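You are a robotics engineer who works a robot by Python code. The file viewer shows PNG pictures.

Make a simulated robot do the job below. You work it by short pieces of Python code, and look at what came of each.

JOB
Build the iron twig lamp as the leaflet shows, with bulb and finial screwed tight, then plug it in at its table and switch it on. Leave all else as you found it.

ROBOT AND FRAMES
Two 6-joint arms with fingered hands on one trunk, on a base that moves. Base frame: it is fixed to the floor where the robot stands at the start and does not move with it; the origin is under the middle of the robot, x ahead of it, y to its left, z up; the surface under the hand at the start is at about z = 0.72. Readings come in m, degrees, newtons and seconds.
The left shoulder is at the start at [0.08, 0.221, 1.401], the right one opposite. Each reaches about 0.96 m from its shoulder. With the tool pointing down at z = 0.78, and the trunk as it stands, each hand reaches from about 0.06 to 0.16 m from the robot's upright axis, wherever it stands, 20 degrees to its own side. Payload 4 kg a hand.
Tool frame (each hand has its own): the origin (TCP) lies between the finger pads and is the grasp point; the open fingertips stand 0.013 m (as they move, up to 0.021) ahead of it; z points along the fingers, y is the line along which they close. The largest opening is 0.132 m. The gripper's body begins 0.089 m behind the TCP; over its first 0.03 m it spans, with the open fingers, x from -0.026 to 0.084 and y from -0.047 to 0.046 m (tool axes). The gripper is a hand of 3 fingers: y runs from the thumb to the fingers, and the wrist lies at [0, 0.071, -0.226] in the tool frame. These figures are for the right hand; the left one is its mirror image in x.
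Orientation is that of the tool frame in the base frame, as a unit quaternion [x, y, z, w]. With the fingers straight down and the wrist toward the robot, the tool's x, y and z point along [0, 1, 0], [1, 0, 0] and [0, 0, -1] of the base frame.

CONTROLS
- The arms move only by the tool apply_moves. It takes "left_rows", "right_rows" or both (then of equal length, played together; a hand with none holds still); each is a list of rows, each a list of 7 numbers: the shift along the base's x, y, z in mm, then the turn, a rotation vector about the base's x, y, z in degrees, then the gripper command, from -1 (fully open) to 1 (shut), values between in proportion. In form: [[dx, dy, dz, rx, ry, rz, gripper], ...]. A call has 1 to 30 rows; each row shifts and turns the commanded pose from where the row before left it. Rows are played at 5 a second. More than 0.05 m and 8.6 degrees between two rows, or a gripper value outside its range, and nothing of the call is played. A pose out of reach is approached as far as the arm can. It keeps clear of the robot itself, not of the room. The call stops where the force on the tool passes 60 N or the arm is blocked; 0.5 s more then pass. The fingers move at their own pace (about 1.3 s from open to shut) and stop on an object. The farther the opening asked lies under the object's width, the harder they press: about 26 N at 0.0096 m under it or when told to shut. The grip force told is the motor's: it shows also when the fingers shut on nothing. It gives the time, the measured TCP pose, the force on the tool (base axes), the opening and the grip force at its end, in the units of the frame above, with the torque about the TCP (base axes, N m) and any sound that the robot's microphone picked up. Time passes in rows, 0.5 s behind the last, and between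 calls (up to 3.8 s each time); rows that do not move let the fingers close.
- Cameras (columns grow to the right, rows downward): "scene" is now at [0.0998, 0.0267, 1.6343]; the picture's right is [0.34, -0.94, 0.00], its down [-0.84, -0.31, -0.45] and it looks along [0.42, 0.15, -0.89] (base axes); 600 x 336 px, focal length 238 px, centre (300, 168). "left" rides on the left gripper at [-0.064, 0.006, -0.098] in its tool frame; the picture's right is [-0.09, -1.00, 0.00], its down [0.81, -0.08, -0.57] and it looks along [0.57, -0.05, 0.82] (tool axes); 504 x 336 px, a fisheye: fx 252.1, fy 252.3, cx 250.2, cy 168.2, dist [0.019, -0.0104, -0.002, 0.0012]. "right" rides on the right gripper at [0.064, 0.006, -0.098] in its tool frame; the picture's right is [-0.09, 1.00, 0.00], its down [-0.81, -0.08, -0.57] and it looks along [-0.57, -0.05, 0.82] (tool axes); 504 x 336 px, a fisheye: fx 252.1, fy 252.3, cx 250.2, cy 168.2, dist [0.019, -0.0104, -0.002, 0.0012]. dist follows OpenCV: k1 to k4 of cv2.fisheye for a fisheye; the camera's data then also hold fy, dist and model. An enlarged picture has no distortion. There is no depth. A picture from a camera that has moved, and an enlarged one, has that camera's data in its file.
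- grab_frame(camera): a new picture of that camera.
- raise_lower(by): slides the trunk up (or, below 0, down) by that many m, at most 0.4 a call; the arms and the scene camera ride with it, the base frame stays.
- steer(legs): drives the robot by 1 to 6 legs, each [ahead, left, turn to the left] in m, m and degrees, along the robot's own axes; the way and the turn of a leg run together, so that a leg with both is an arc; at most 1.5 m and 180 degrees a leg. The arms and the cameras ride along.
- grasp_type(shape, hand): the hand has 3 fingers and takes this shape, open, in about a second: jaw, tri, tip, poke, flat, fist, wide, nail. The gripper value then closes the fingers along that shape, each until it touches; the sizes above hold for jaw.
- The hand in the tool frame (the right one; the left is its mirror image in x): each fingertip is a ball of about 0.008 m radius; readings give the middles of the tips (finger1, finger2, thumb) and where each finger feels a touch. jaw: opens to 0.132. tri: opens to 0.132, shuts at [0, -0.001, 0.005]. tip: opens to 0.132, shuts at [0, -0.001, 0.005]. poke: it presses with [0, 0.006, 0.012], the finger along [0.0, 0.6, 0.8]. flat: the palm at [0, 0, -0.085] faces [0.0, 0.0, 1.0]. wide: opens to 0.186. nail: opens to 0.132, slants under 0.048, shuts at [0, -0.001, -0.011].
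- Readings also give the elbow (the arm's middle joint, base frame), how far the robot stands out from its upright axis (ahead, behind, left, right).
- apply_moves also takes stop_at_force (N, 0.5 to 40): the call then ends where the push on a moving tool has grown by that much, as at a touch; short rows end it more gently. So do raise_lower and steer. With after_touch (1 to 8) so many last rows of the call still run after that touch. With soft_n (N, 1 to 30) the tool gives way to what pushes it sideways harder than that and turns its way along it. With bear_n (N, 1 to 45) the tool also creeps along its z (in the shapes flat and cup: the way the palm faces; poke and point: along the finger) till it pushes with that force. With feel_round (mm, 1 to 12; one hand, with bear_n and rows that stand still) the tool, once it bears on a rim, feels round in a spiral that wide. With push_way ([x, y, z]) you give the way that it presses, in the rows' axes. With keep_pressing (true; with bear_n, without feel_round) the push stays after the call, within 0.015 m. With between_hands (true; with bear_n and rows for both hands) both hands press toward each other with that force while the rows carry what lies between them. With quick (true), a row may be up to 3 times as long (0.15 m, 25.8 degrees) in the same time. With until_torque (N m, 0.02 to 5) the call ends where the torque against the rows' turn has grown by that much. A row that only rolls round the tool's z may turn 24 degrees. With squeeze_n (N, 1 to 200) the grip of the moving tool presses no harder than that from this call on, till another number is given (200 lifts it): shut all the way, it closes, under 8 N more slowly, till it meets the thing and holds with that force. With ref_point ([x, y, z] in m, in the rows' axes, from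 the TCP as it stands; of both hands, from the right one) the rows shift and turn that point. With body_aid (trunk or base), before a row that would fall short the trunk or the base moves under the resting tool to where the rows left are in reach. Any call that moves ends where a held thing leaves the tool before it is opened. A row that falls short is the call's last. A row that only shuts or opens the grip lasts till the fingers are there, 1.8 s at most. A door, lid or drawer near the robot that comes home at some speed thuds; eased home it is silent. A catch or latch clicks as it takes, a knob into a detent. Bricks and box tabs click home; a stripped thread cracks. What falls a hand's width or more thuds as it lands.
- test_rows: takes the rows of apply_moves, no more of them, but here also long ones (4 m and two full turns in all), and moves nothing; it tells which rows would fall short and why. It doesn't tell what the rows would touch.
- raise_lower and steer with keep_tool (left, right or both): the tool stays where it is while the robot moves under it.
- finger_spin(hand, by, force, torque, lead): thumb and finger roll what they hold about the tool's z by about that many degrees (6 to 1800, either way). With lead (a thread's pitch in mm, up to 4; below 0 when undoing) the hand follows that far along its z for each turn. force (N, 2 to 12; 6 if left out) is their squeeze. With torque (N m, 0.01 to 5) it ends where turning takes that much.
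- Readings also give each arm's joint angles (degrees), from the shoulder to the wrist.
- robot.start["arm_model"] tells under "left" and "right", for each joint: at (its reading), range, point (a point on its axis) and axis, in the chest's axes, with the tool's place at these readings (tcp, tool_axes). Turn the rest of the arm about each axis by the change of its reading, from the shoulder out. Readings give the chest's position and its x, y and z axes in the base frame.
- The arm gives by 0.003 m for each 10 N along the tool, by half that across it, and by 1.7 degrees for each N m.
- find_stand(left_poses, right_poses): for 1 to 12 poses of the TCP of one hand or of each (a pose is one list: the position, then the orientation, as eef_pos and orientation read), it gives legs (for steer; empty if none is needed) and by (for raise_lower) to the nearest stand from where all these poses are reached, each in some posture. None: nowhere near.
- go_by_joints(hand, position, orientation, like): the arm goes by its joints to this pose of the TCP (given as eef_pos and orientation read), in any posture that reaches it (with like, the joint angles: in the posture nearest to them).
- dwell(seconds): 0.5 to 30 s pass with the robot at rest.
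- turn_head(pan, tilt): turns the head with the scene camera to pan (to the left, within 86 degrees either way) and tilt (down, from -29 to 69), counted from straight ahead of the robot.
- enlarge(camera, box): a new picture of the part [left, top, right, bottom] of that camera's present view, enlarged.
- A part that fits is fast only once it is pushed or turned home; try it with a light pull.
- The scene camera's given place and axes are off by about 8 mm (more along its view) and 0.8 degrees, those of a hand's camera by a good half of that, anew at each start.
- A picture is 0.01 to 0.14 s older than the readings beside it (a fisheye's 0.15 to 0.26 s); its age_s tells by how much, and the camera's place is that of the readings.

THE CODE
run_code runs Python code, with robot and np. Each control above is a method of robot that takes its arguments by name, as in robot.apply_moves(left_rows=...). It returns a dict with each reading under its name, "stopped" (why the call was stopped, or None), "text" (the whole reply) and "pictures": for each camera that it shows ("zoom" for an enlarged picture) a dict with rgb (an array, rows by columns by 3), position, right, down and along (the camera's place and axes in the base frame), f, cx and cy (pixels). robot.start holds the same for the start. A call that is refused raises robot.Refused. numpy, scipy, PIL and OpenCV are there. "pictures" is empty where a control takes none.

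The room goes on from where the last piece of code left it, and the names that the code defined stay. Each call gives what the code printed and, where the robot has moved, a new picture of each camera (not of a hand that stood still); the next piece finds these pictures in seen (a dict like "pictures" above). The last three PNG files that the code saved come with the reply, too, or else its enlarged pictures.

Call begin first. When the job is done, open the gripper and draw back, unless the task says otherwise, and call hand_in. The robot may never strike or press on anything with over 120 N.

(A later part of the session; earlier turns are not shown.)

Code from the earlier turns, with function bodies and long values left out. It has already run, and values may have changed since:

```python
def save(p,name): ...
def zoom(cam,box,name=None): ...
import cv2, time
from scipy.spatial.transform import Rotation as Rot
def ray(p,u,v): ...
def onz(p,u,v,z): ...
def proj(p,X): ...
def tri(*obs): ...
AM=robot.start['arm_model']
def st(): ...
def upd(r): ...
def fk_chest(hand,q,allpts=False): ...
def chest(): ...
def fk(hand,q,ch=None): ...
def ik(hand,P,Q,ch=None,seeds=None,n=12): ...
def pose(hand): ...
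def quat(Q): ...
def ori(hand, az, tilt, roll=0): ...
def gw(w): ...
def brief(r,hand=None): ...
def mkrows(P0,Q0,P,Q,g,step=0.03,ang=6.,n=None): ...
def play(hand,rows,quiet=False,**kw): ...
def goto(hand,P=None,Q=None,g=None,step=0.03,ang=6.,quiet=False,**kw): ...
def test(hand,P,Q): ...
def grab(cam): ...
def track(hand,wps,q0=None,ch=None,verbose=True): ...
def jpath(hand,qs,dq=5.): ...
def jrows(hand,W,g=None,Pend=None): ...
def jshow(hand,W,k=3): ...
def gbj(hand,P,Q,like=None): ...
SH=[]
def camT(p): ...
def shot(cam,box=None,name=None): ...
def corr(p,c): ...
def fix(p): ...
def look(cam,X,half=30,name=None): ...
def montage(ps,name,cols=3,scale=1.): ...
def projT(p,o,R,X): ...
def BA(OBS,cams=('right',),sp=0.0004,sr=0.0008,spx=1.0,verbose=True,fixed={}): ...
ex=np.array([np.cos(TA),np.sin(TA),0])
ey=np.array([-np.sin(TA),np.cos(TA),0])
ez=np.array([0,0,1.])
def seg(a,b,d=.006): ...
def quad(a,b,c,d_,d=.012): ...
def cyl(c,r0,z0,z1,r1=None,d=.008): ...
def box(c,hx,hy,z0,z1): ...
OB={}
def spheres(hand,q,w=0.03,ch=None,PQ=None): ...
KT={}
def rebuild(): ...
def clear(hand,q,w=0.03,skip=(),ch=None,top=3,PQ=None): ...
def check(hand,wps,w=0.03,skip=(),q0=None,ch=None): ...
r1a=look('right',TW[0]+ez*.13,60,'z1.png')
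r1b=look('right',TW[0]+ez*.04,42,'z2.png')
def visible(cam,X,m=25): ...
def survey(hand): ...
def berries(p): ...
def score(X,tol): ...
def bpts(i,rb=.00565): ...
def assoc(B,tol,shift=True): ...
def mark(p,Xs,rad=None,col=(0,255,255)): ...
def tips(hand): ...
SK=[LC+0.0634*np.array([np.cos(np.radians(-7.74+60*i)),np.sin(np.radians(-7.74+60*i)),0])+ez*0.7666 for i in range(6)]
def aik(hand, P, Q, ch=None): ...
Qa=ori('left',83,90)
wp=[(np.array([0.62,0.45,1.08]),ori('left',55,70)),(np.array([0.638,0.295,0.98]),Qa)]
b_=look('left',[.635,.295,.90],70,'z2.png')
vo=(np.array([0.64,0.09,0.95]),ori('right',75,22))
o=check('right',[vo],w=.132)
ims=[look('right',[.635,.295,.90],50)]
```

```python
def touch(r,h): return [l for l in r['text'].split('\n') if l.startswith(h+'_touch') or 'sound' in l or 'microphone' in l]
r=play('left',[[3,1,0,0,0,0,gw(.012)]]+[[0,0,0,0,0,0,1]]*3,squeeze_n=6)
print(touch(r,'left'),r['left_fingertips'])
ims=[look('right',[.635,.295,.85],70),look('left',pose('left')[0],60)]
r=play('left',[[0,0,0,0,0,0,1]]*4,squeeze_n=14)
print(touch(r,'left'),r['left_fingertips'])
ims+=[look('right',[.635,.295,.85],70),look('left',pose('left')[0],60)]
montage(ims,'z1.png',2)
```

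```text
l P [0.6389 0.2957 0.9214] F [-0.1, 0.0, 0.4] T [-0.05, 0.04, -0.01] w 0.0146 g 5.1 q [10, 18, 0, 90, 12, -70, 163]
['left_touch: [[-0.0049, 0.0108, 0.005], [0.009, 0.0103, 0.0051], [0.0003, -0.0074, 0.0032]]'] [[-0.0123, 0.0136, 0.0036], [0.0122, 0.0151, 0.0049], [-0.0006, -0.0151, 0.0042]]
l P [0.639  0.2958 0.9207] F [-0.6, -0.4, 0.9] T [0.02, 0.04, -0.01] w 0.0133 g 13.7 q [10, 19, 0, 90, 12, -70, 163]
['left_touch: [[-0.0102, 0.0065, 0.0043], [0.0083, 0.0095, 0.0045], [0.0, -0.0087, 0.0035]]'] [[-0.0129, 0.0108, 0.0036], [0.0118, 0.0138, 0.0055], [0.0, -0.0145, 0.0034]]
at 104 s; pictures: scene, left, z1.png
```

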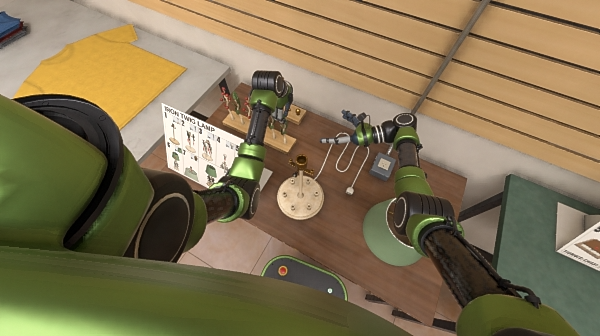

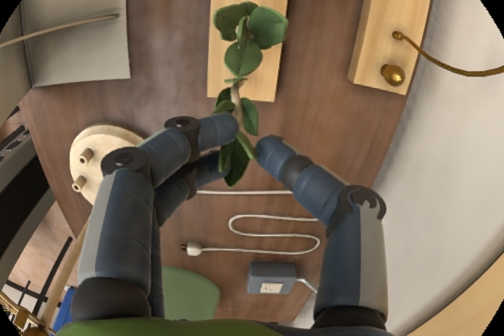

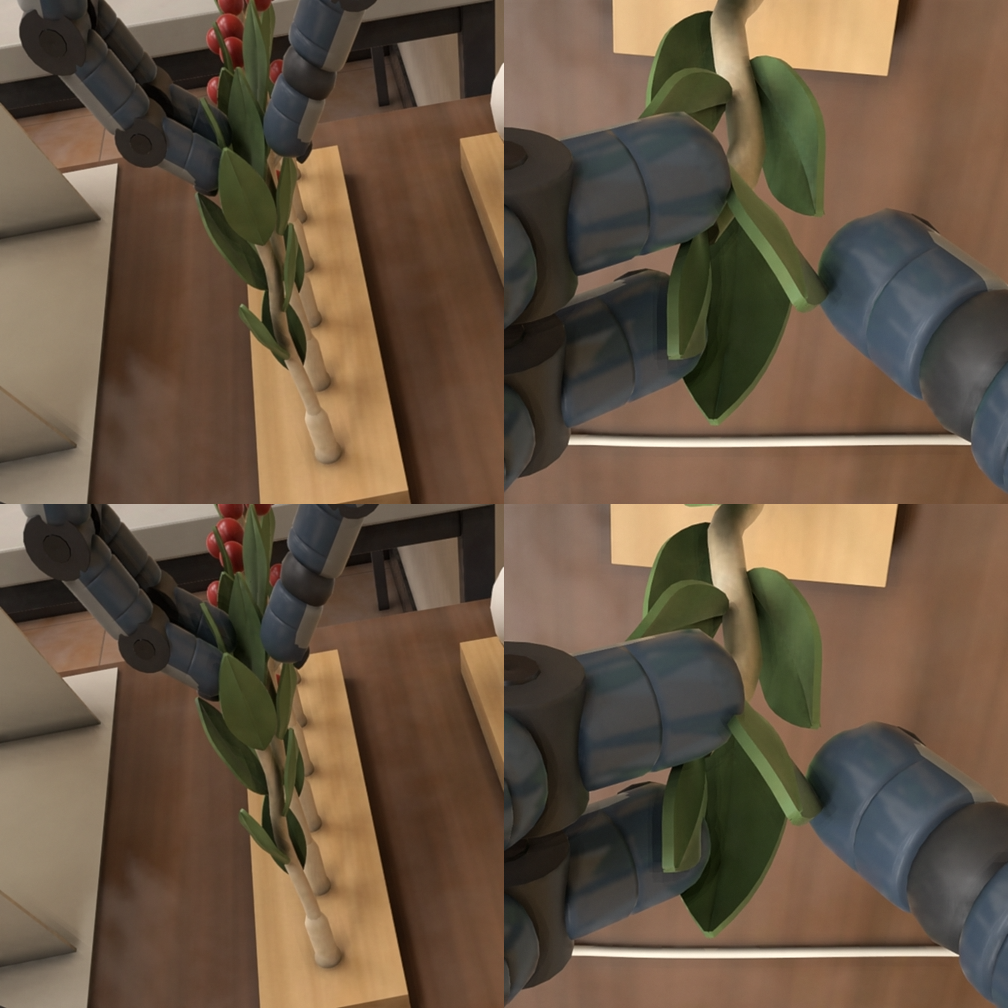

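```python
ims=[]
for dz in [8,12,20]:
    r=play('left',[[0,0,dz/4,0,0,0,1]]*4,stop_at_force=6);print(touch(r,'left'))
    ims.append(look('right',[.635,.295,.80],45))
    if r['stopped']: break
ims.append(look('left',pose('left')[0],60))
montage(ims,'z1.png',2)
```

```text
l P [0.6387 0.295  0.9301] F [-0.3, -0.4, 0.7] T [-0.04, 0.0, -0.01] w 0.0083 g 6.3 q [10, 19, 0, 91, 11, -71, 163]
['left_touch: [[-0.0078, 0.0051, 0.0089], -, [-0.0032, -0.0038, 0.0051]]']
l P [0.6391 0.2938 0.9409] F [0.7, -0.3, 0.5] T [0.0, 0.0, 0.0] w 0.0022 g 7.0 q [10, 19, 0, 92, 11, -73, 164]
['left_touch: [[-0.0089, 0.0043, 0.0086], [0.0051, 0.0018, 0.0056], [-0.0022, -0.0008, 0.005]]']
l P [0.6379 0.2955 0.9617] F [-0.1, 0.0, -1.5] T [0.0, 0.02, 0.01] w 0.0003 g 9.9 q [10, 20, 0, 94, 11, -76, 164]
['left_touch: [[-0.0093, 0.0016, 0.0072], [0.0122, 0.0, 0.0089], [-0.0021, -0.0007, 0.003]]']
at 108 s; pictures: scene, left, z1.png
```

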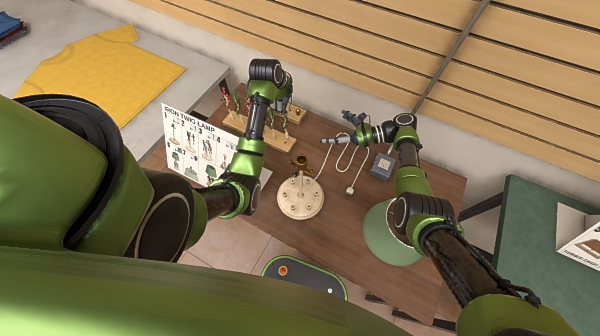

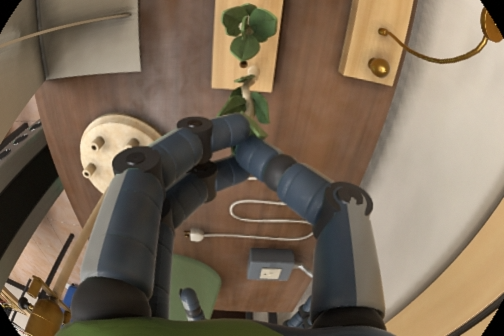

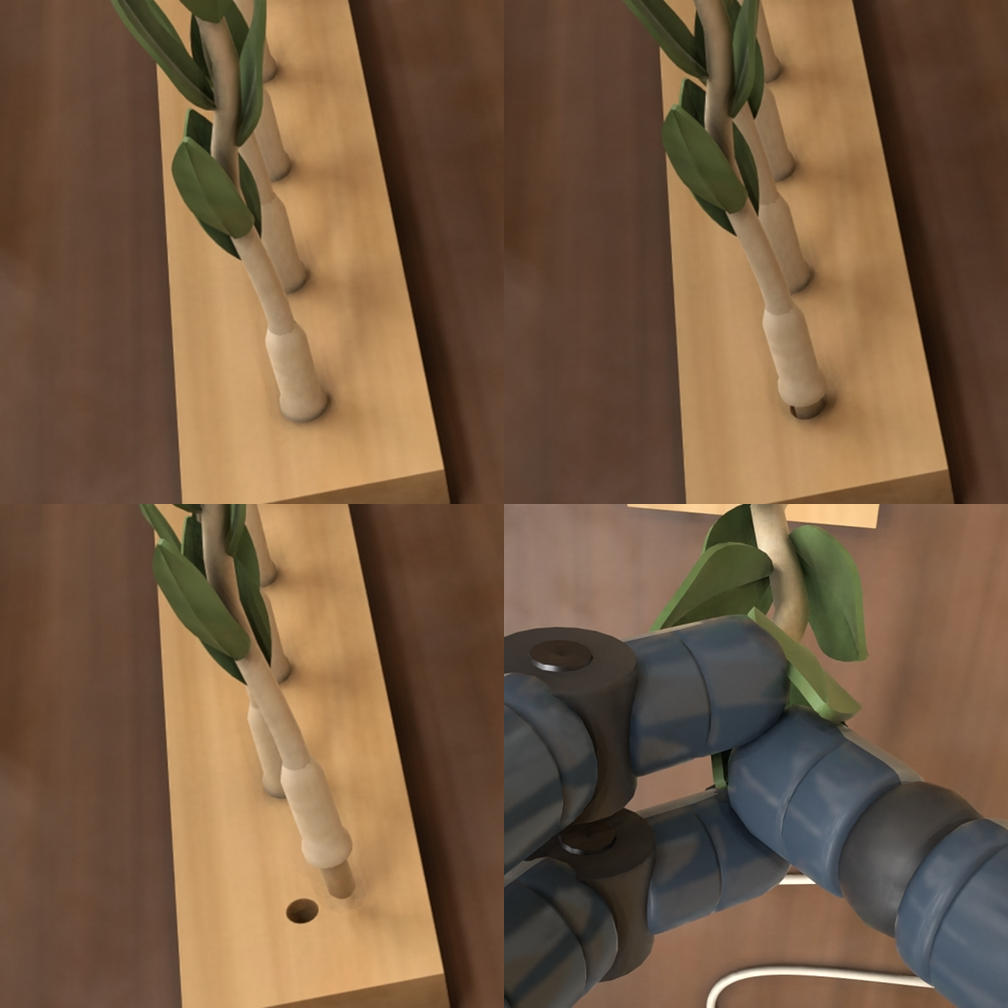

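```python
pa=look('right',[.635,.295,.765],42);pb=look('left',[.635,.295,.765],42);pc=look('right',[.635,.295,.93],50);pd=look('scene',[.635,.295,.82],48)
montage([pa,pb,pc,pd],'z1.png',2)
r=upd(robot.grab_frame(camera='left'));print(r['text'][:600])
```

```text
taken
at 108 s; pictures: z1.png
```

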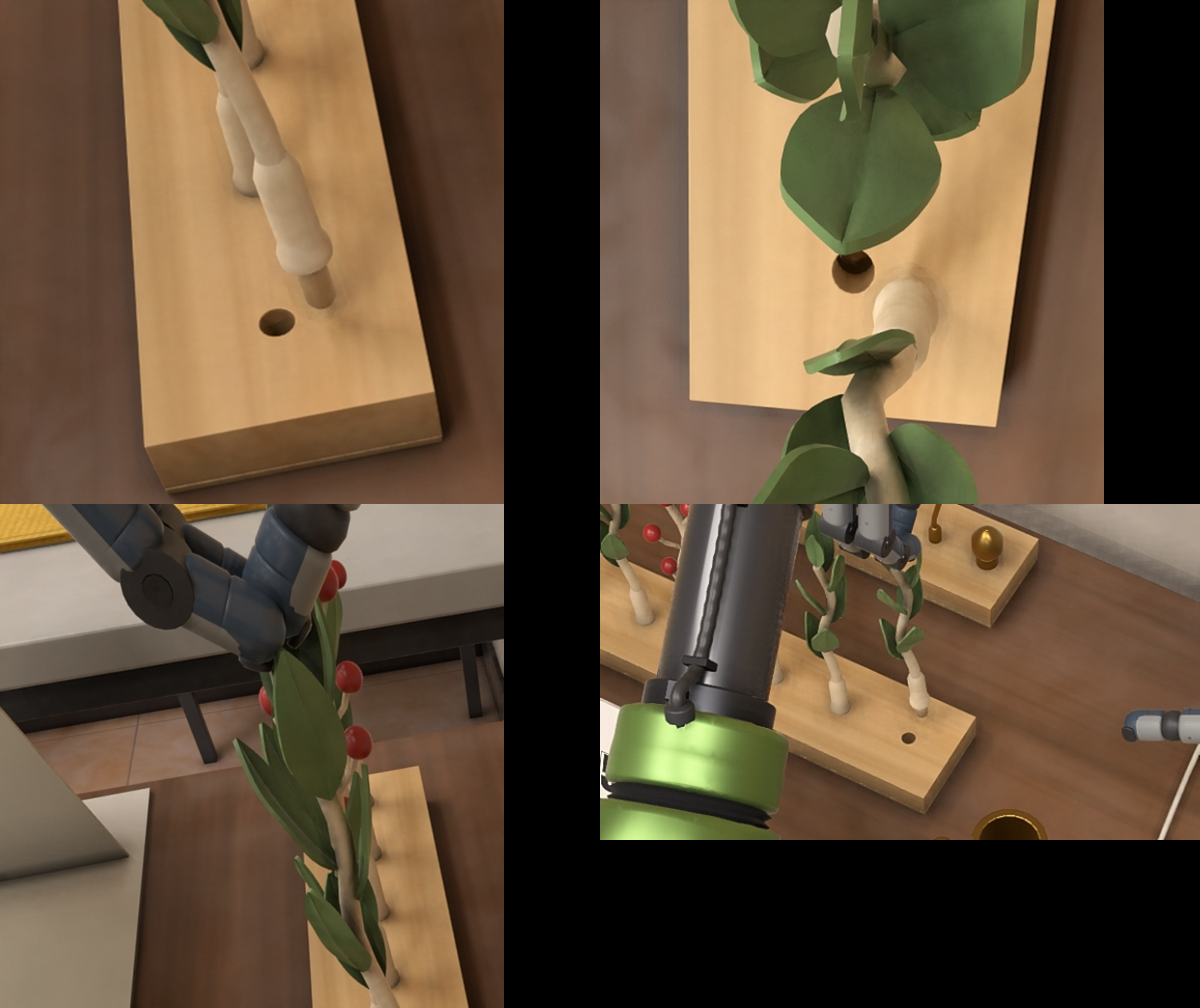

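```python
print('hole',tri((pa,277,322),(pb,253,272),(pd,308,234)))
print('tip',tri((pa,320,297),(pd,322,209)))
print('flange',tri((pa,304,250),(pb,305,305),(pd,319,198)))
print('collar top',tri((pa,272,160),(pd,315,170)))
print(pose('left'))
```

```text
hole (array([0.6332, 0.2918, 0.7452]), array([0.0006, 0.0009, 0.0011]))
tip (array([0.6477, 0.2868, 0.7573]), array([0.0012, 0.0012]))
flange (array([0.6463, 0.2889, 0.7732]), array([0.0003, 0.0008, 0.0009]))
collar top (array([0.6453, 0.2889, 0.8074]), array([0.0015, 0.0015]))
(array([0.6379, 0.2955, 0.9617]), array([[-0.1242, -0.9923,  0.0013],
       [-0.9923,  0.1242, -0.0015],
       [ 0.0013, -0.0015, -1.    ]]))
at 108 s; pictures: none, as the robot has not moved
```

```python
r=play('left',[[-13.8/3,4.2/3,-2,0,0,0,1]]*3+[[0,0,0,0,0,0,1]]);print(touch(r,'left'))
pa=look('right',[.635,.295,.755],42);pb=look('left',[.635,.295,.765],42);pd=look('scene',[.635,.295,.76],48)
montage([pa,pb,pd],'z1.png',3)
```

```text
l P [0.6254 0.3004 0.9563] F [0.6, 0.4, 0.4] T [-0.02, -0.02, -0.01] w 0.0003 g 10.5 q [10, 18, 0, 96, 12, -76, 164]
['left_touch: [[-0.0101, 0.0015, 0.0069], [0.0122, -0.0006, 0.0078], [-0.0015, -0.0002, 0.0029]]']
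at 109 s; pictures: scene, left, z1.png
```

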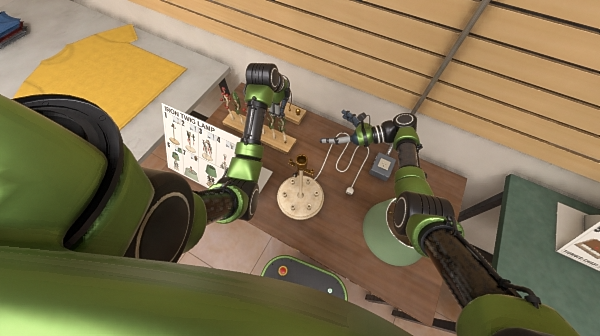

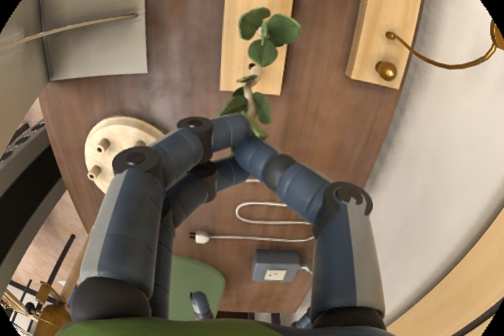

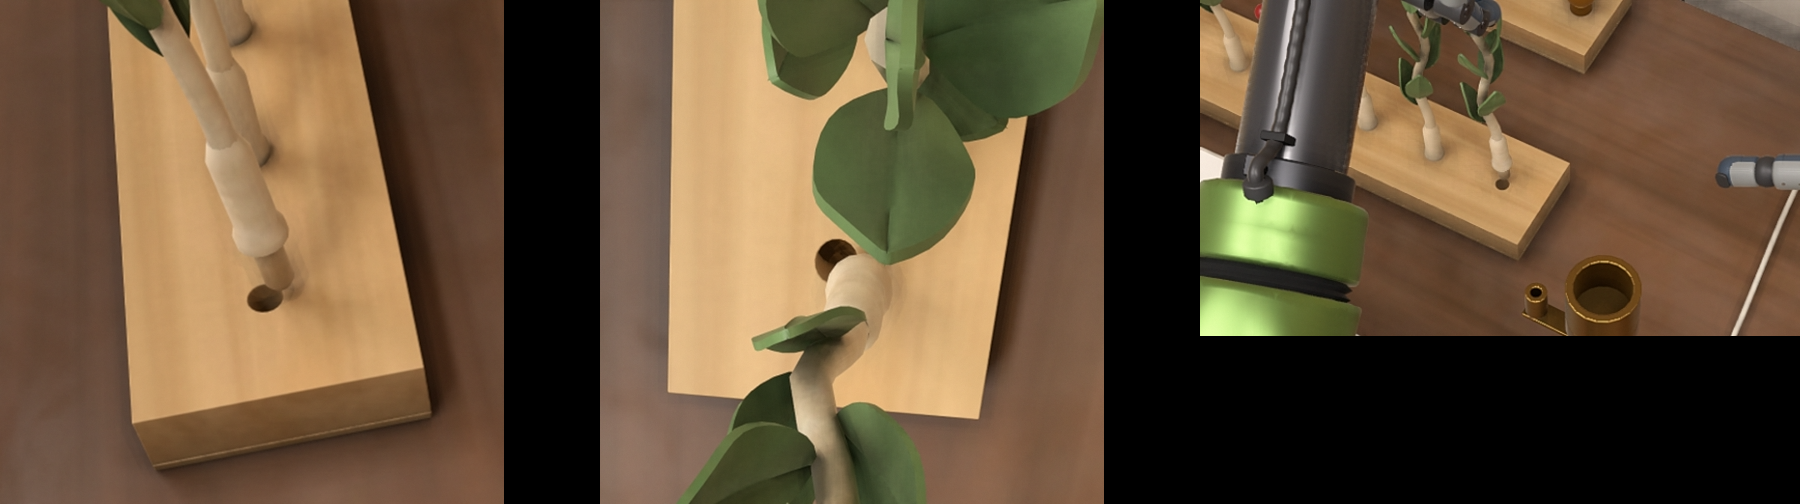

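```python
def rel(Xref,*obs):
    # obs: (pic,(u,v) of thing,(u,v) of reference); returns thing minus reference
    o=[]
    for p,t,h in obs:
        s=proj(p,Xref)-np.array(h,float);o.append((p,*(np.array(t,float)+s)))
    X,e=tri(*o);return np.round((X-Xref)*1000,2),np.round(e*1000,2)
H0=np.array([0.6332,0.2918,0.7452])
print('flange',rel(H0,(pa,(260,231),(265,298)),(pb,(260,283),(236,260)),(pd,(301,163),(302,184))))
print('tip',rel(H0,(pa,(278,279),(265,298)),(pd,(303,174),(302,184))))
print('ctop',rel(H0,(pa,(226,147),(265,298)),(pd,(296,138),(302,184))))
```

```text
flange (array([ 3.92,  0.85, 23.86]), array([0.83, 1.16, 1.36]))
tip (array([5.12, 1.  , 5.15]), array([0.19, 0.19]))
ctop (array([ 1.8 ,  2.48, 54.83]), array([0.08, 0.08]))
at 109 s; pictures: none, as the robot has not moved
```

```python
tip=H0+np.array([4.9,.7,6])/1000
r=play('left',[[-4.9/3,-.7/3,-.7,.3,1.2,0,1]]*3+[[0,0,0,0,0,0,1]],ref_point=(tip-pose('left')[0]).tolist());print(touch(r,'left'))
def peek(X,hs=(42,42,48),name='z1.png',cams=('right','left','scene')):
    ps=[look(c,X,h) for c,h in zip(cams,hs)];ims=[]
    for p in ps:
        u,v=proj(p,X);k=100 if p['cam']!='scene' else 50
        M=np.array([[252/k,0,252-u*252/k],[0,252/k,252-v*252/k]]);q=dict(p)
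        q['rgb']=cv2.warpAffine(np.asarray(p['rgb']).astype(np.uint8),M,(504,504),flags=cv2.INTER_CUBIC)
        q['f']=p['f']*252/k;q['cx']=p['cx']*252/k+M[0,2];q['cy']=p['cy']*252/k+M[1,2];q['id']=len(SH);SH.append(q);ims.append(q)
    montage(ims,name,3);return ims
pa,pb,pd=peek(H0+ez*.012)
```

```text
l P [0.635  0.2958 0.9543] F [0.3, -0.5, -1.4] T [0.02, 0.0, 0.0] w 0.0003 g 10.1 q [9, 22, 0, 92, 9, -78, 165]
['left_touch: [[-0.0098, 0.0011, 0.0075], [0.0124, -0.0003, 0.0079], [-0.0022, -0.0003, 0.0031]]']
at 110 s; pictures: scene, left, z1.png
```

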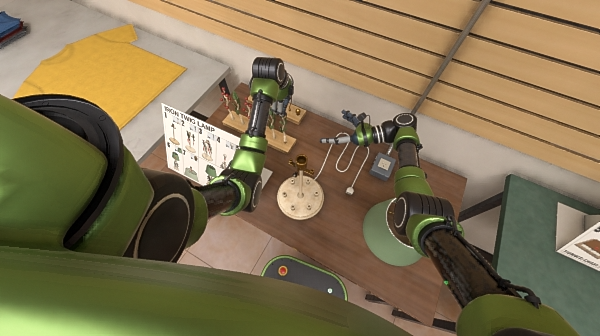

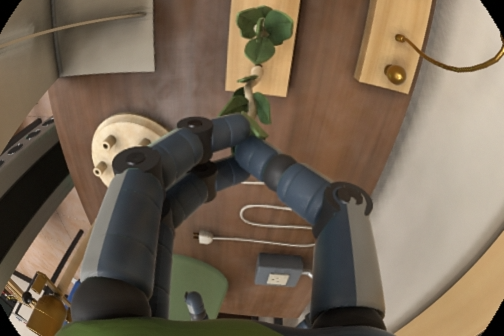

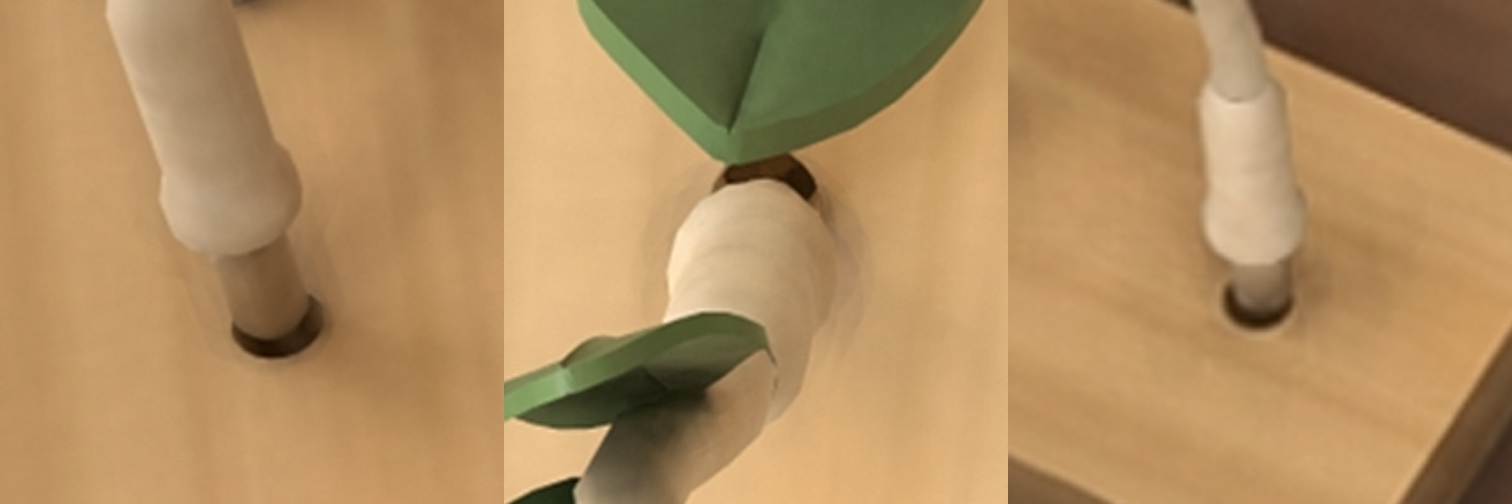

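```python
print('flange',rel(H0,(pa,(231,197),(277,325)),(pb,(249,265),(261,205)),(pd,(248,222),(250,302))))
r=play('left',[[0,0,-2,0,0,0,1]]*4,stop_at_force=2.5);print(touch(r,'left'))
pa,pb,pd=peek(H0+ez*.012)
```

```text
flange (array([-0.37, -0.59, 21.77]), array([0.29, 0.29, 0.37]))
l P [0.6326 0.2966 0.9466] F [0.0, 0.5, -0.9] T [0.02, 0.02, -0.04] w 0.0001 g 10.1 q [9, 21, 0, 91, 10, -77, 164]
['left_touch: [[-0.0104, 0.0021, 0.0072], [0.0107, 0.0017, 0.0081], [-0.0013, -0.0007, 0.0037]]']
at 111 s; pictures: scene, left, z1.png
```

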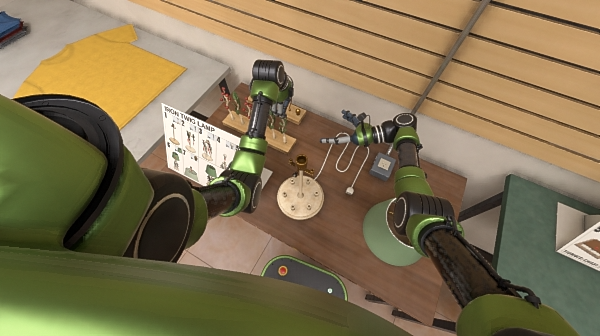

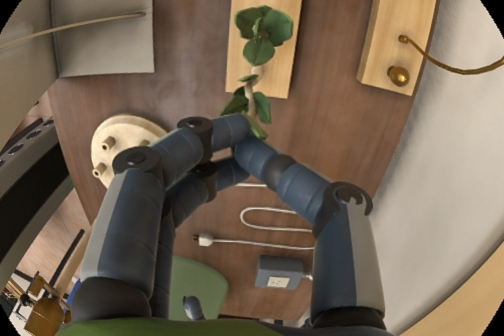

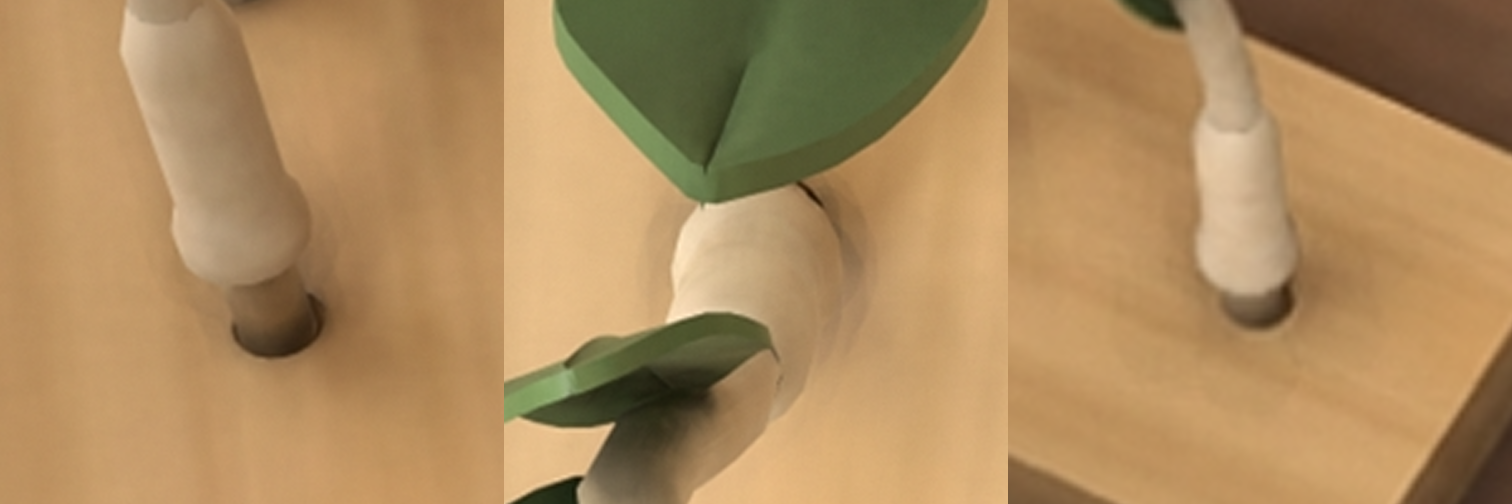

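```python
r=play('left',[[0,0,-2,0,0,0,1]]*5,stop_at_force=3);print(touch(r,'left'))
a1=peek(H0+ez*.012)
r=play('left',[[0,0,0,0,0,0,gw(.015)]]*2+[[0,0,0,0,0,0,gw(.045)]]*3)
goto('left',pose('left')[0]+ez*.05,step=.015)
a2=peek(H0+ez*.012)
montage(a1+a2,'z1.png',3,.7)
look('left',[.635,.295,.90],60,'z2.png');
```

```text
l P [0.6342 0.2961 0.9368] F [-0.2, -0.5, -1.5] T [-0.03, 0.0, 0.01] w 0.0001 g 9.9 q [9, 21, 0, 90, 10, -76, 164]
['left_touch: [[-0.0096, 0.0014, 0.0078], [0.0107, 0.001, 0.0075], [-0.0021, -0.0009, 0.0044]]']
l P [0.6322 0.2949 0.9355] F [-0.2, 0.0, 0.5] T [-0.05, 0.03, -0.01] w 0.0456 g 0.1 q [9, 20, 0, 90, 10, -76, 164]
l P [0.6322 0.2966 0.9864] F [0.3, 0.0, -0.4] T [-0.02, 0.0, -0.02] w 0.0456 g 0.0 q [9, 23, 0, 95, 9, -83, 165]
  err mm [0.  1.7 0.9] deg [0. 0. 0.]
at 116 s; pictures: scene, left, z1.png, z2.png
```

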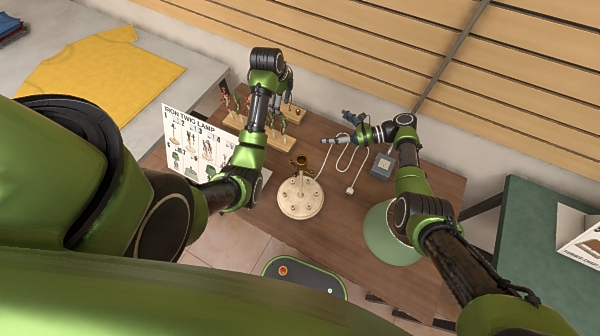

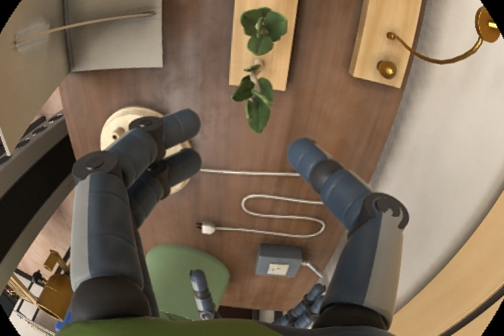

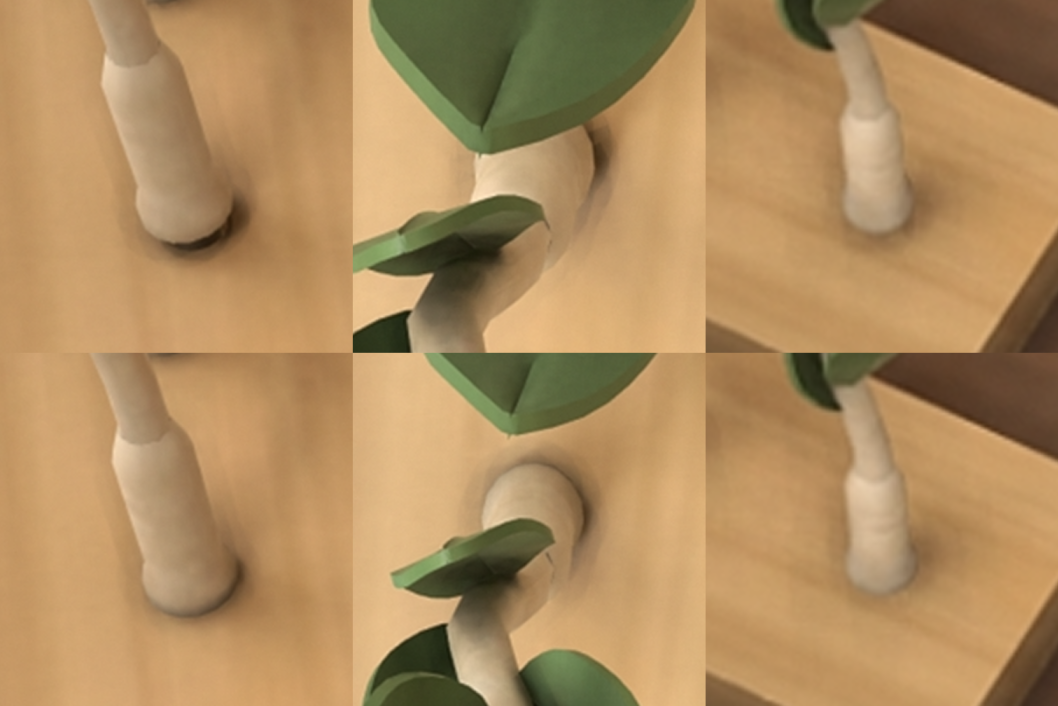

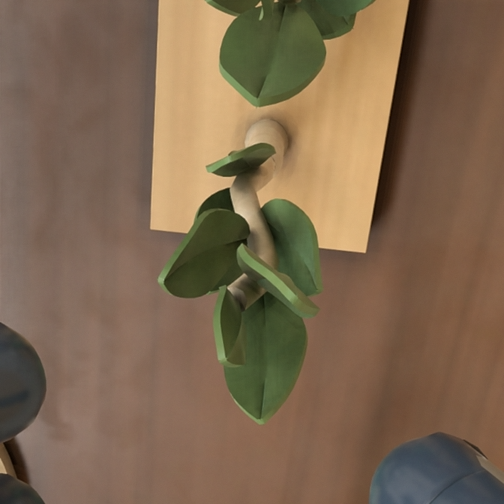

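```python
def rotm(a,t):
    c,s=np.cos(t),np.sin(t);K=np.array([[0,-a[2],a[1]],[a[2],0,-a[0]],[-a[1],a[0],0]]);return np.eye(3)+s*K+(1-c)*K@K
def pk1(a,u,v):
    u=u-a*(a@u);v=v-a*(a@v);return np.arctan2(a@np.cross(u,v),u@v)
KM={}
for h in AM:
    m=AM[h];pt=np.array(m['point']);ax=np.array(m['axis'],float);ax/=np.maximum(np.linalg.norm(ax,axis=1),1e-9)[:,None]
    T0=Rot.from_matrix(np.array(m['tool_axes']).T).as_matrix()
    KM[h]=dict(pt=pt,ax=ax,T0=T0,wt=T0.T@(pt[5]-np.array(m['tcp'])),at=np.array(m['at']),rg=np.array(m['range']))
def fik(hand,P,Q,ch=None,margin=0):
    k=KM[hand];c,C=ch or chest();pt,ax=k['pt'],k['ax'];Qc=C.T@Q;w=C.T@(P-c)+Qc@k['wt']
    s=pt[1];t1=pk1(ax[0],pt[5]-s,w-s);R1=rotm(ax[0],t1);w1=R1.T@(w-s)
    u=pt[3]-s;f=pt[5]-pt[3];L1,L2=np.linalg.norm(u),np.linalg.norm(f);d=np.linalg.norm(w1)
    cs=(d*d-L1*L1-L2*L2)/(2*L1*L2)
    if abs(cs)>.995: return []
    t4=np.arccos(cs)-pk1(ax[3],u,f);t2=pk1(ax[1],u+rotm(ax[3],t4)@f,w1)
    Rw=(R1@rotm(ax[1],t2+t4)).T@Qc@k['T0'].T;v=Rw@ax[6];a5,a6,a7=ax[4],ax[5],ax[6];out=[]
    b0=pk1(a6,a5,a7);b=np.arccos(np.clip(a5@v,-1,1))
    for sg in (1,-1):
        t6=sg*b-b0;t5=pk1(a5,rotm(a6,t6)@a7,v);R7=(rotm(a5,t5)@rotm(a6,t6)).T@Rw;t7=pk1(a7,a6,R7@a6)
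        q=k['at']+np.degrees([t1,t2,0,t4,t5,t6,t7]);q=(q+180)%360-180
        ok=(q>=k['rg'][:,0]+margin)&(q<=k['rg'][:,1]-margin);ok[2]=True
        if ok.all(): out.append(q)
    return out
for h in ['left','right']: print(fik(h,*pose(h)),st()[h+'_joint angles'])
def chp(x,y,hd,z): return np.array([x,y,z]),Rot.from_euler('z',hd,degrees=True).as_matrix()
TW=[H0+ey*0.0581*i for i in range(6)];print(TW)
for i in range(6): OB['tw%d'%i]=np.vstack([cyl(TW[i],.006,.745,.795),cyl(TW[i],.014,.80,.82),cyl(TW[i],.022,.82,.935)])
for i in range(6): OB['lt%d'%i]=OB['tw0']-TW[0]+SK[i]
rebuild()
LT=['lt%d'%i for i in range(6)]
def handclear(hand,P,Q,w,skip):
    N,C,Rr=spheres(hand,st()[hand+'_joint angles'],w,None,(P,Q));m=[i for i,n in enumerate(N) if n not in('fore','elbow','upper')];C=C[m];Rr=Rr[m]
    return min([(C[:,2]-Rr-.72).min()]+[(t.query(C)[0]-Rr).min() for k,t in KT.items() if k not in skip])
for nm,P,skip in [('tw0',TW[0],['tw0']),('tw1',TW[1],['tw0','tw1']),('tw4',TW[4],['tw0','tw1','tw4']),('tw2',TW[2],['tw0','tw1','tw2','tw4']),('tw3',TW[3],['tw0','tw1','tw2','tw3','tw4']),('tw5',TW[5],['tw%d'%i for i in range(6)])]:
  for hand in ['right','left']:
    for tilt in [15,30]:
      ok=[az for az in range(-180,180,10) if handclear(hand,P+ez*.024,ori(hand,az,tilt),.03,skip+LT)>.002]
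      print(nm,hand,tilt,ok)
```

```text
[array([  9.4741,  23.4194,   0.    ,  93.9963,   9.4861, -82.4693, 164.9558])] [9.2, 22.9, 0.0, 95.2, 9.3, -82.9, 165.3]
[array([  -9.2335,   37.2507,    0.    ,   40.1428,   69.4811, -102.6895,   -2.5543])] [-9.0, 35.6, 0.0, 43.5, 69.7, -103.5, -1.3]
[array([0.6332, 0.2918, 0.7452]), array([0.6406, 0.3494, 0.7452]), array([0.648 , 0.4071, 0.7452]), array([0.6553, 0.4647, 0.7452]), array([0.6627, 0.5223, 0.7452]), array([0.6701, 0.5799, 0.7452])]
tw0 right 15 [0, 40, 50, 60, 70, 80, 90, 100, 110, 120, 130, 140]
tw0 right 30 [0, 30, 40, 50, 60, 70, 80, 90, 100, 110, 120, 130, 140, 150]
tw0 left 15 [30, 40, 70, 80, 90, 100, 110, 120, 130, 140, 150, 160]
tw0 left 30 [-180, 40, 70, 80, 90, 100, 110, 120, 130, 140, 150, 160, 170]
tw1 right 15 [10, 20, 30, 40, 50, 60, 70, 80, 90, 100, 110, 120, 130]
tw1 right 30 [10, 20, 30, 40, 50, 60, 70, 80, 90, 100, 110, 120, 130]
tw1 left 15 [40, 50, 60, 70, 80, 90, 100, 110, 120, 130, 140]
tw1 left 30 [50, 60, 70, 80, 90, 100, 110, 120, 130, 140, 150, 160]
tw4 right 15 []
tw4 right 30 []
tw4 left 15 []
tw4 left 30 []
tw2 right 15 [30, 40, 50, 60, 70, 80, 90, 100, 110]
tw2 right 30 [20, 30, 40, 50, 60, 70, 80, 90, 100, 110]
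tw2 left 15 [50, 60, 70, 80, 90, 100, 110, 120, 130, 140]
tw2 left 30 [50, 60, 70, 80, 90, 100, 110, 120, 130, 140, 150]
tw3 right 15 [-140, -130, 30, 40, 50, 60, 70, 80, 90, 100]
tw3 right 30 [-150, -140, 30, 40, 50, 60, 70, 80, 90, 100]
tw3 left 15 [-130, -60, -50, 60, 70, 80, 90, 100, 110, 120, 130]
tw3 left 30 [-50, 70, 80, 90, 100, 110, 120, 130, 140]
tw5 right 15 [-180, -170, -160, -150, -140, -130, -120, -110, -100, -90, -80, -70, -60, 40, 50, 60, 70, 80, 90]
tw5 right 30 [-180, -170, -160, -150, -140, -130, -120, -110, -100, -90, -80, -70, 30, 40, 50, 60, 70, 80, 90]
tw5 left 15 [-160, -150, -140, -130, -120, -110, -100, -90, -80, -70, -60, -50, -40, 80, 90, 100, 110, 120]
tw5 left 30 [-160, -150, -140, -130, -120, -110, -100, -90, -80, -70, -60, -50, -40, -30, 70, 80, 90, 100, 110, 120, 130]
at 116 s; pictures: none, as the robot has not moved
```

```python
def armclear(hand,q,ch,w,skip,PQ=None):
    N,C,Rr=spheres(hand,q,w,ch,PQ);m=np.array([n not in('tip','fing') for n in N]);C=C[m];Rr=Rr[m]
    return min([(C[:,2]-Rr-.72).min()]+[(t.query(C)[0]-Rr).min() for k,t in KT.items() if k not in skip])
def search(hand,P,skip,tilts=(15,30),rolls=(0,),azs=range(-180,180,10),bys=np.arange(-.3,.51,.1),zs=(1.2,1.3,1.4,1.5),bx=0.0,mn=.012):
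    out=[]
    for roll in rolls:
      for tilt in tilts:
        for az in azs:
            Q=ori(hand,az,tilt,roll)
            if handclear(hand,P,Q,.03,skip)<.002: continue
            for by in bys:
                for z in zs:
                    ch=chp(bx+by*0.128,by,-7.3,z)
                    for q in fik(hand,P,Q,ch,3)[:1]:
                        if q[3]<35: continue
                        c=armclear(hand,q,ch,.03,skip)
                        if c>mn: out.append((roll,tilt,az,round(by,2),z,round(c,3)))
    return out
def summ(o):
    d={}
    for roll,tilt,az,by,z,c in o: d.setdefault((roll,tilt,float(by),z),[]).append(az)
    return ' '.join('r%d t%d y%.1f z%.1f:%d..%d;'%(*k,min(v),max(v)) for k,v in sorted(d.items()))
t0=time.time()
for nm,P,skip in [('tw0',TW[0],['tw0']),('tw1',TW[1],['tw0','tw1']),('tw2',TW[2],['tw0','tw1','tw2','tw4']),('tw3',TW[3],['tw0','tw1','tw2','tw3','tw4']),('tw5',TW[5],['tw%d'%i for i in range(6)])]:
  for hand in ['right','left']:
    print(nm,hand,summ(search(hand,P+ez*.024,skip+LT,tilts=(25,))))
print(time.time()-t0)
```

```text
tw0 right r0 t25 y0.0 z1.2:40..50; r0 t25 y0.1 z1.2:40..70; r0 t25 y0.1 z1.3:40..50; r0 t25 y0.2 z1.2:50..80; r0 t25 y0.2 z1.3:50..60; r0 t25 y0.3 z1.2:0..0; r0 t25 y0.3 z1.3:0..0; r0 t25 y0.3 z1.4:0..0; r0 t25 y0.4 z1.2:0..0; r0 t25 y0.4 z1.3:0..0; r0 t25 y0.4 z1.4:0..0; r0 t25 y0.5 z1.2:0..0; r0 t25 y0.5 z1.3:0..0; r0 t25 y0.5 z1.4:0..0;
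tw0 left r0 t25 y-0.3 z1.2:80..110; r0 t25 y-0.3 z1.3:80..90; r0 t25 y-0.2 z1.2:90..120; r0 t25 y-0.2 z1.3:90..100; r0 t25 y-0.1 z1.2:40..40; r0 t25 y-0.1 z1.3:40..40; r0 t25 y-0.1 z1.4:40..40; r0 t25 y0.0 z1.2:40..40; r0 t25 y0.0 z1.3:40..40; r0 t25 y0.0 z1.4:40..40; r0 t25 y0.1 z1.2:40..40; r0 t25 y0.1 z1.3:40..40; r0 t25 y0.1 z1.4:40..40;
tw1 right r0 t25 y0.1 z1.2:60..60; r0 t25 y0.2 z1.2:10..10; r0 t25 y0.2 z1.3:10..10; r0 t25 y0.3 z1.2:10..10; r0 t25 y0.3 z1.3:10..10; r0 t25 y0.3 z1.4:10..10; r0 t25 y0.4 z1.2:10..20; r0 t25 y0.4 z1.3:10..20; r0 t25 y0.4 z1.4:10..20; r0 t25 y0.5 z1.2:20..20; r0 t25 y0.5 z1.3:20..20; r0 t25 y0.5 z1.4:20..20;
tw1 left r0 t25 y-0.3 z1.2:100..100; r0 t25 y-0.2 z1.2:50..50; r0 t25 y-0.2 z1.3:50..50; r0 t25 y-0.2 z1.4:50..50; r0 t25 y-0.1 z1.2:50..50; r0 t25 y-0.1 z1.3:50..50; r0 t25 y-0.1 z1.4:50..50; r0 t25 y0.0 z1.2:50..60; r0 t25 y0.0 z1.3:50..60; r0 t25 y0.0 z1.4:50..60; r0 t25 y0.1 z1.2:60..70; r0 t25 y0.1 z1.3:60..70; r0 t25 y0.1 z1.4:60..70;
tw2 right r0 t25 y0.4 z1.2:30..40; r0 t25 y0.4 z1.3:30..40; r0 t25 y0.4 z1.4:30..30; r0 t25 y0.5 z1.2:40..50; r0 t25 y0.5 z1.3:40..60; r0 t25 y0.5 z1.4:40..40;
tw2 left r0 t25 y-0.2 z1.2:60..60; r0 t25 y-0.2 z1.3:60..60; r0 t25 y-0.1 z1.2:60..70; r0 t25 y-0.1 z1.3:60..70; r0 t25 y-0.1 z1.4:60..60; r0 t25 y0.0 z1.2:70..80; r0 t25 y0.0 z1.3:70..80; r0 t25 y0.0 z1.4:70..80;
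tw3 right r0 t25 y0.2 z1.2:30..30; r0 t25 y0.3 z1.2:30..40; r0 t25 y0.3 z1.3:40..40; r0 t25 y0.4 z1.2:40..60; r0 t25 y0.4 z1.3:50..50;
tw3 left r0 t25 y-0.2 z1.2:70..70; r0 t25 y-0.1 z1.2:70..80; r0 t25 y-0.1 z1.3:80..80; r0 t25 y0.0 z1.2:90..100; r0 t25 y0.0 z1.3:100..100;
tw5 right 
tw5 left 
3.677088737487793
at 116 s; pictures: none, as the robot has not moved
```

```python
Rt=np.c_[ex,ey,ez]
def tw(X,i=0): 
    d=Rt.T@(X-TW[i])*1000;return np.round(d,1),round(float(np.hypot(*d[:2])),1),round(float(np.degrees(np.arctan2(d[1],d[0]))))
def T3(n,*o,i=0):
    X,e=tri(*o);print(n,tw(X,i),np.round(e*1000,1));return X
T3('Atip',(SH[28],311,141),(SH[33],309,116),(SH[38],183,139),(SH[45],273,88),(r1a,260,37),(b_,327,337))
T3('Btip',(SH[28],349,270),(SH[33],406,224),(SH[45],339,186),(SH[73],236,434),(r1a,252,189),(b_,244,404))
T3('Ctip',(SH[28],203,264),(SH[33],244,252),(SH[45],228,216),(SH[73],203,293),(r1a,164,209),(b_,191,263))
T3('Dtip',(r1a,308,247),(SH[73],302,329),(SH[49],328,273))
T3('Ttip',(SH[73],240,391),(r1a,209,96),(SH[28],260,212),(b_,246,354))
def crop(p,X,k,out=504):
    u,v=proj(p,X);s=out/2/k
    M=np.array([[s,0,out/2-u*s],[0,s,out/2-v*s]]);q=dict(p)
    q['rgb']=cv2.warpAffine(np.asarray(p['rgb']).astype(np.uint8),M,(out,out),flags=cv2.INTER_CUBIC)
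    q['f']=p['f']*s;q['cx']=p['cx']*s+M[0,2];q['cy']=p['cy']*s+M[1,2];q['id']=len(SH);SH.append(q);return q
o=check('left',[(TW[1]+ez*.26-ex*.06,ori('left',10,55))],w=.045)
```

```text
Atip (array([ 14.7,   9. , 192.4]), 17.2, 31) [1.3 2.  0.3 0.3 1.8 3.1]
Btip (array([  1.8, -15.4, 180.4]), 15.5, -83) [5.  1.9 1.8 1.  2.7 1.9]
Ctip (array([-13.1,  10.8, 157.2]), 17.0, 140) [1.5 7.2 1.  0.8 3.4 4.2]
Dtip (array([ 16.2,  -6.6, 139.5]), 17.5, -22) [1.2 1.1 0.1]
Ttip (array([ -0.5,   2.2, 189.9]), 2.3, 103) [1.4 1.6 3.3 2.5]
wp 0 [ 27   8   0 111  48 -96  76]
min clear (0.041, 'tw0', 'tip') at 0 of 11 end [(0.066, 'tw1', 'tip'), (0.067, 'tw0', 'tip'), (0.075, 'tw2', 'tip')]
at 116 s; pictures: none, as the robot has not moved
```

```python
Qv=ori('left',45,55)
def cam_to_tcp(hand,Cpos,Q):
    s=1 if hand=='right' else -1
    off=np.array([s*.064,.006,-.098]);p=SH[[i for i,x in enumerate(SH) if x['cam']==hand][-1]];P_,Q_=p['tool'][hand]
    off=Q_.T@(p['position']-P_);return np.array(Cpos)-Q@off
play('left',[[0,0,10,0,0,0,-1]]*2,quiet=True)
TV=[]
for i in [0,1,2,4]:
    Pv=cam_to_tcp('left',TW[i]+ez*.375,Qv)
    o=check('left',[(Pv,Qv)],w=.132)
    goto('left',Pv,Qv,quiet=True);upd(robot.dwell(seconds=.5))
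    TV.append(crop(look('left',TW[i]+ez*.15,42),TW[i]+ez*.15,200))
montage([mark(p,[TW[i]+ez*.155+d for d in (0*ex,ex*.01,ex*.02,ey*.01)]) for p,i in zip(TV,[0,1,2,4])],'z1.png',2)
```

```text
wp 0 [  5  10   0 108  13 -68 118]
min clear (0.055, 'tw1', 'tip') at 6 of 7 end [(0.055, 'tw1', 'tip'), (0.064, 'stem', 'fore'), (0.064, 'tw0', 'tip')]
wp 0 [ 12  12   0 104  19 -69 110]
min clear (0.053, 'tw2', 'tip') at 1 of 2 end [(0.053, 'tw2', 'tip'), (0.062, 'tw1', 'tip'), (0.066, 'tw0', 'tip')]
wp 0 [ 19  15   0 100  24 -70 104]
min clear (0.053, 'tw3', 'tip') at 0 of 1 end [(0.053, 'tw3', 'tip'), (0.062, 'tw2', 'tip'), (0.066, 'tw1', 'tip')]
wp 0 [ 30  24   0  86  33 -71  92]
min clear (0.051, 'tw5', 'tip') at 2 of 3 end [(0.051, 'tw5', 'tip'), (0.06, 'tw4', 'tip'), (0.065, 'tw3', 'tip')]
at 125 s; pictures: scene, left, z1.png
```

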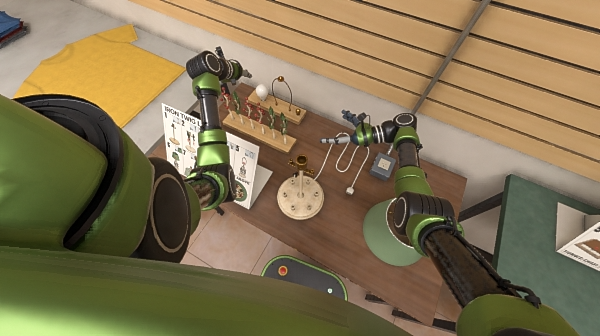

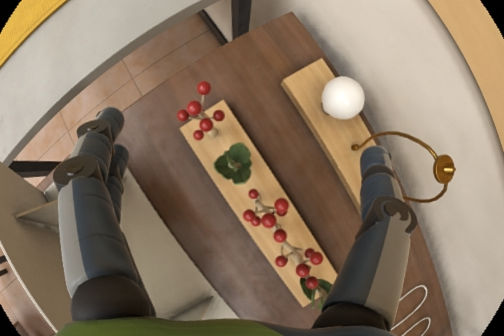

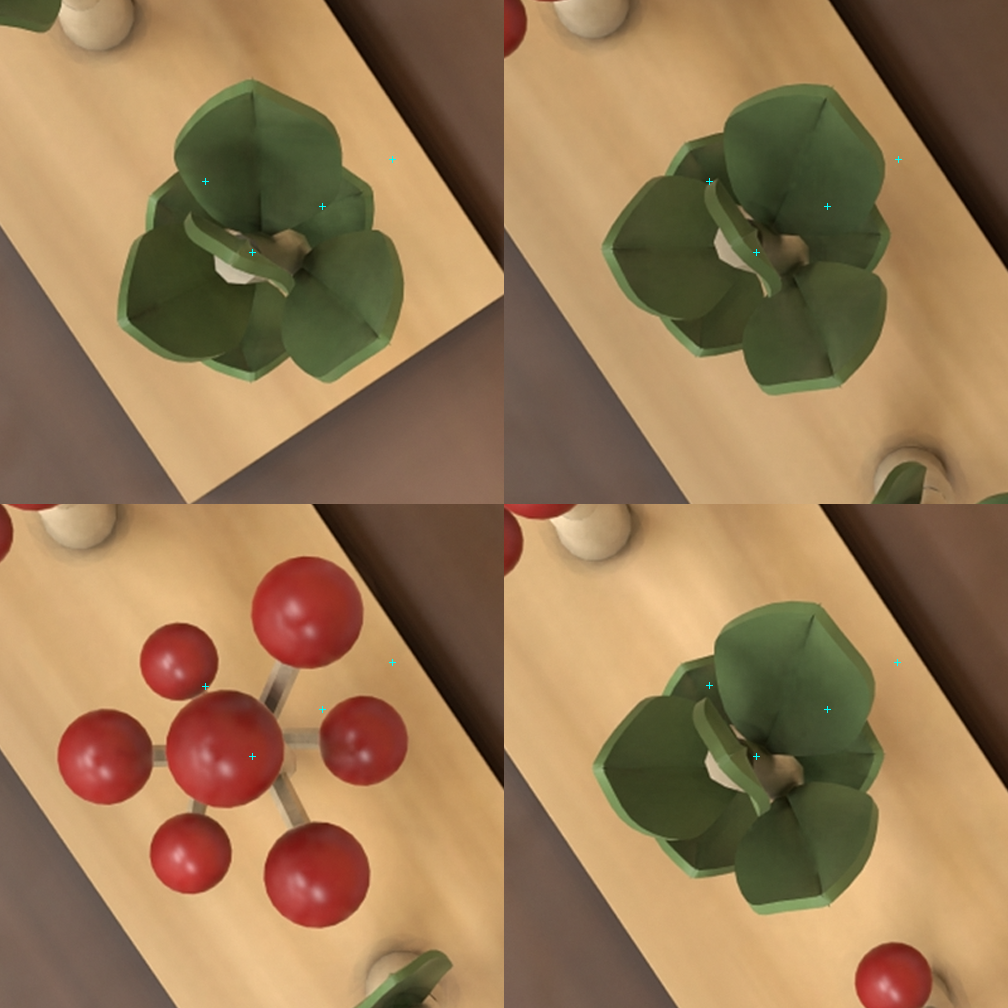

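```python
wp=[(np.array([0.58,0.50,1.10]),ori('left',45,55)),(np.array([0.33,0.48,1.08]),ori('left',50,50))]
o=check('left',wp,w=.132)
if o:
    for w_ in wp: goto('left',*w_,quiet=True)
    upd(robot.dwell(seconds=.5));brief(st(),'left')
    lf=shot('left')
    tl,tr=np.array([0.495,0.713,0.98]),np.array([0.443,0.297,0.98]);br=np.array([0.32,0.315,0.72])
    def LP(a,b): return tl+(tr-tl)*a+(br-tr)*b
    def rect(a0,a1,b0,b1,px=700,cam='left'):
        c=LP((a0+a1)/2,(b0+b1)/2);f=shot(cam);U=np.array([proj(f,LP(a,b)) for a in(a0,a1) for b in(b0,b1)]);h=max(42,np.abs(U-proj(f,c)).max()*1.05)
        p=look(cam,c,h);hh=int(px*(b1-b0)*.29/((a1-a0)*.42))
        src=np.float32([proj(p,LP(a,b)) for a,b in[(a0,b0),(a1,b0),(a1,b1),(a0,b1)]]);dst=np.float32([[0,0],[px,0],[px,hh],[0,hh]])
        return cv2.warpPerspective(np.asarray(p['rgb']).astype(np.uint8),cv2.getPerspectiveTransform(src,dst),(px,hh),flags=cv2.INTER_CUBIC)
    montage([rect(a,a+.22,.1,.58,440) for a in (0,.19,.385)],'z1.png',3)
    montage([rect(a,a+.22,.1,.58,440) for a in (.58,.78)],'z2.png',3)
    montage([rect(a,a+.33,.53,1.0,600) for a in (.38,.68)],'z3.png',3)
```

```text
wp 0 [ 34  19   0 115  33 -91 102]
fail wp 1 8 8 [ 56. -10.   0. 145.  44. -97.  90.]
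at 125 s; pictures: none, as the robot has not moved
```

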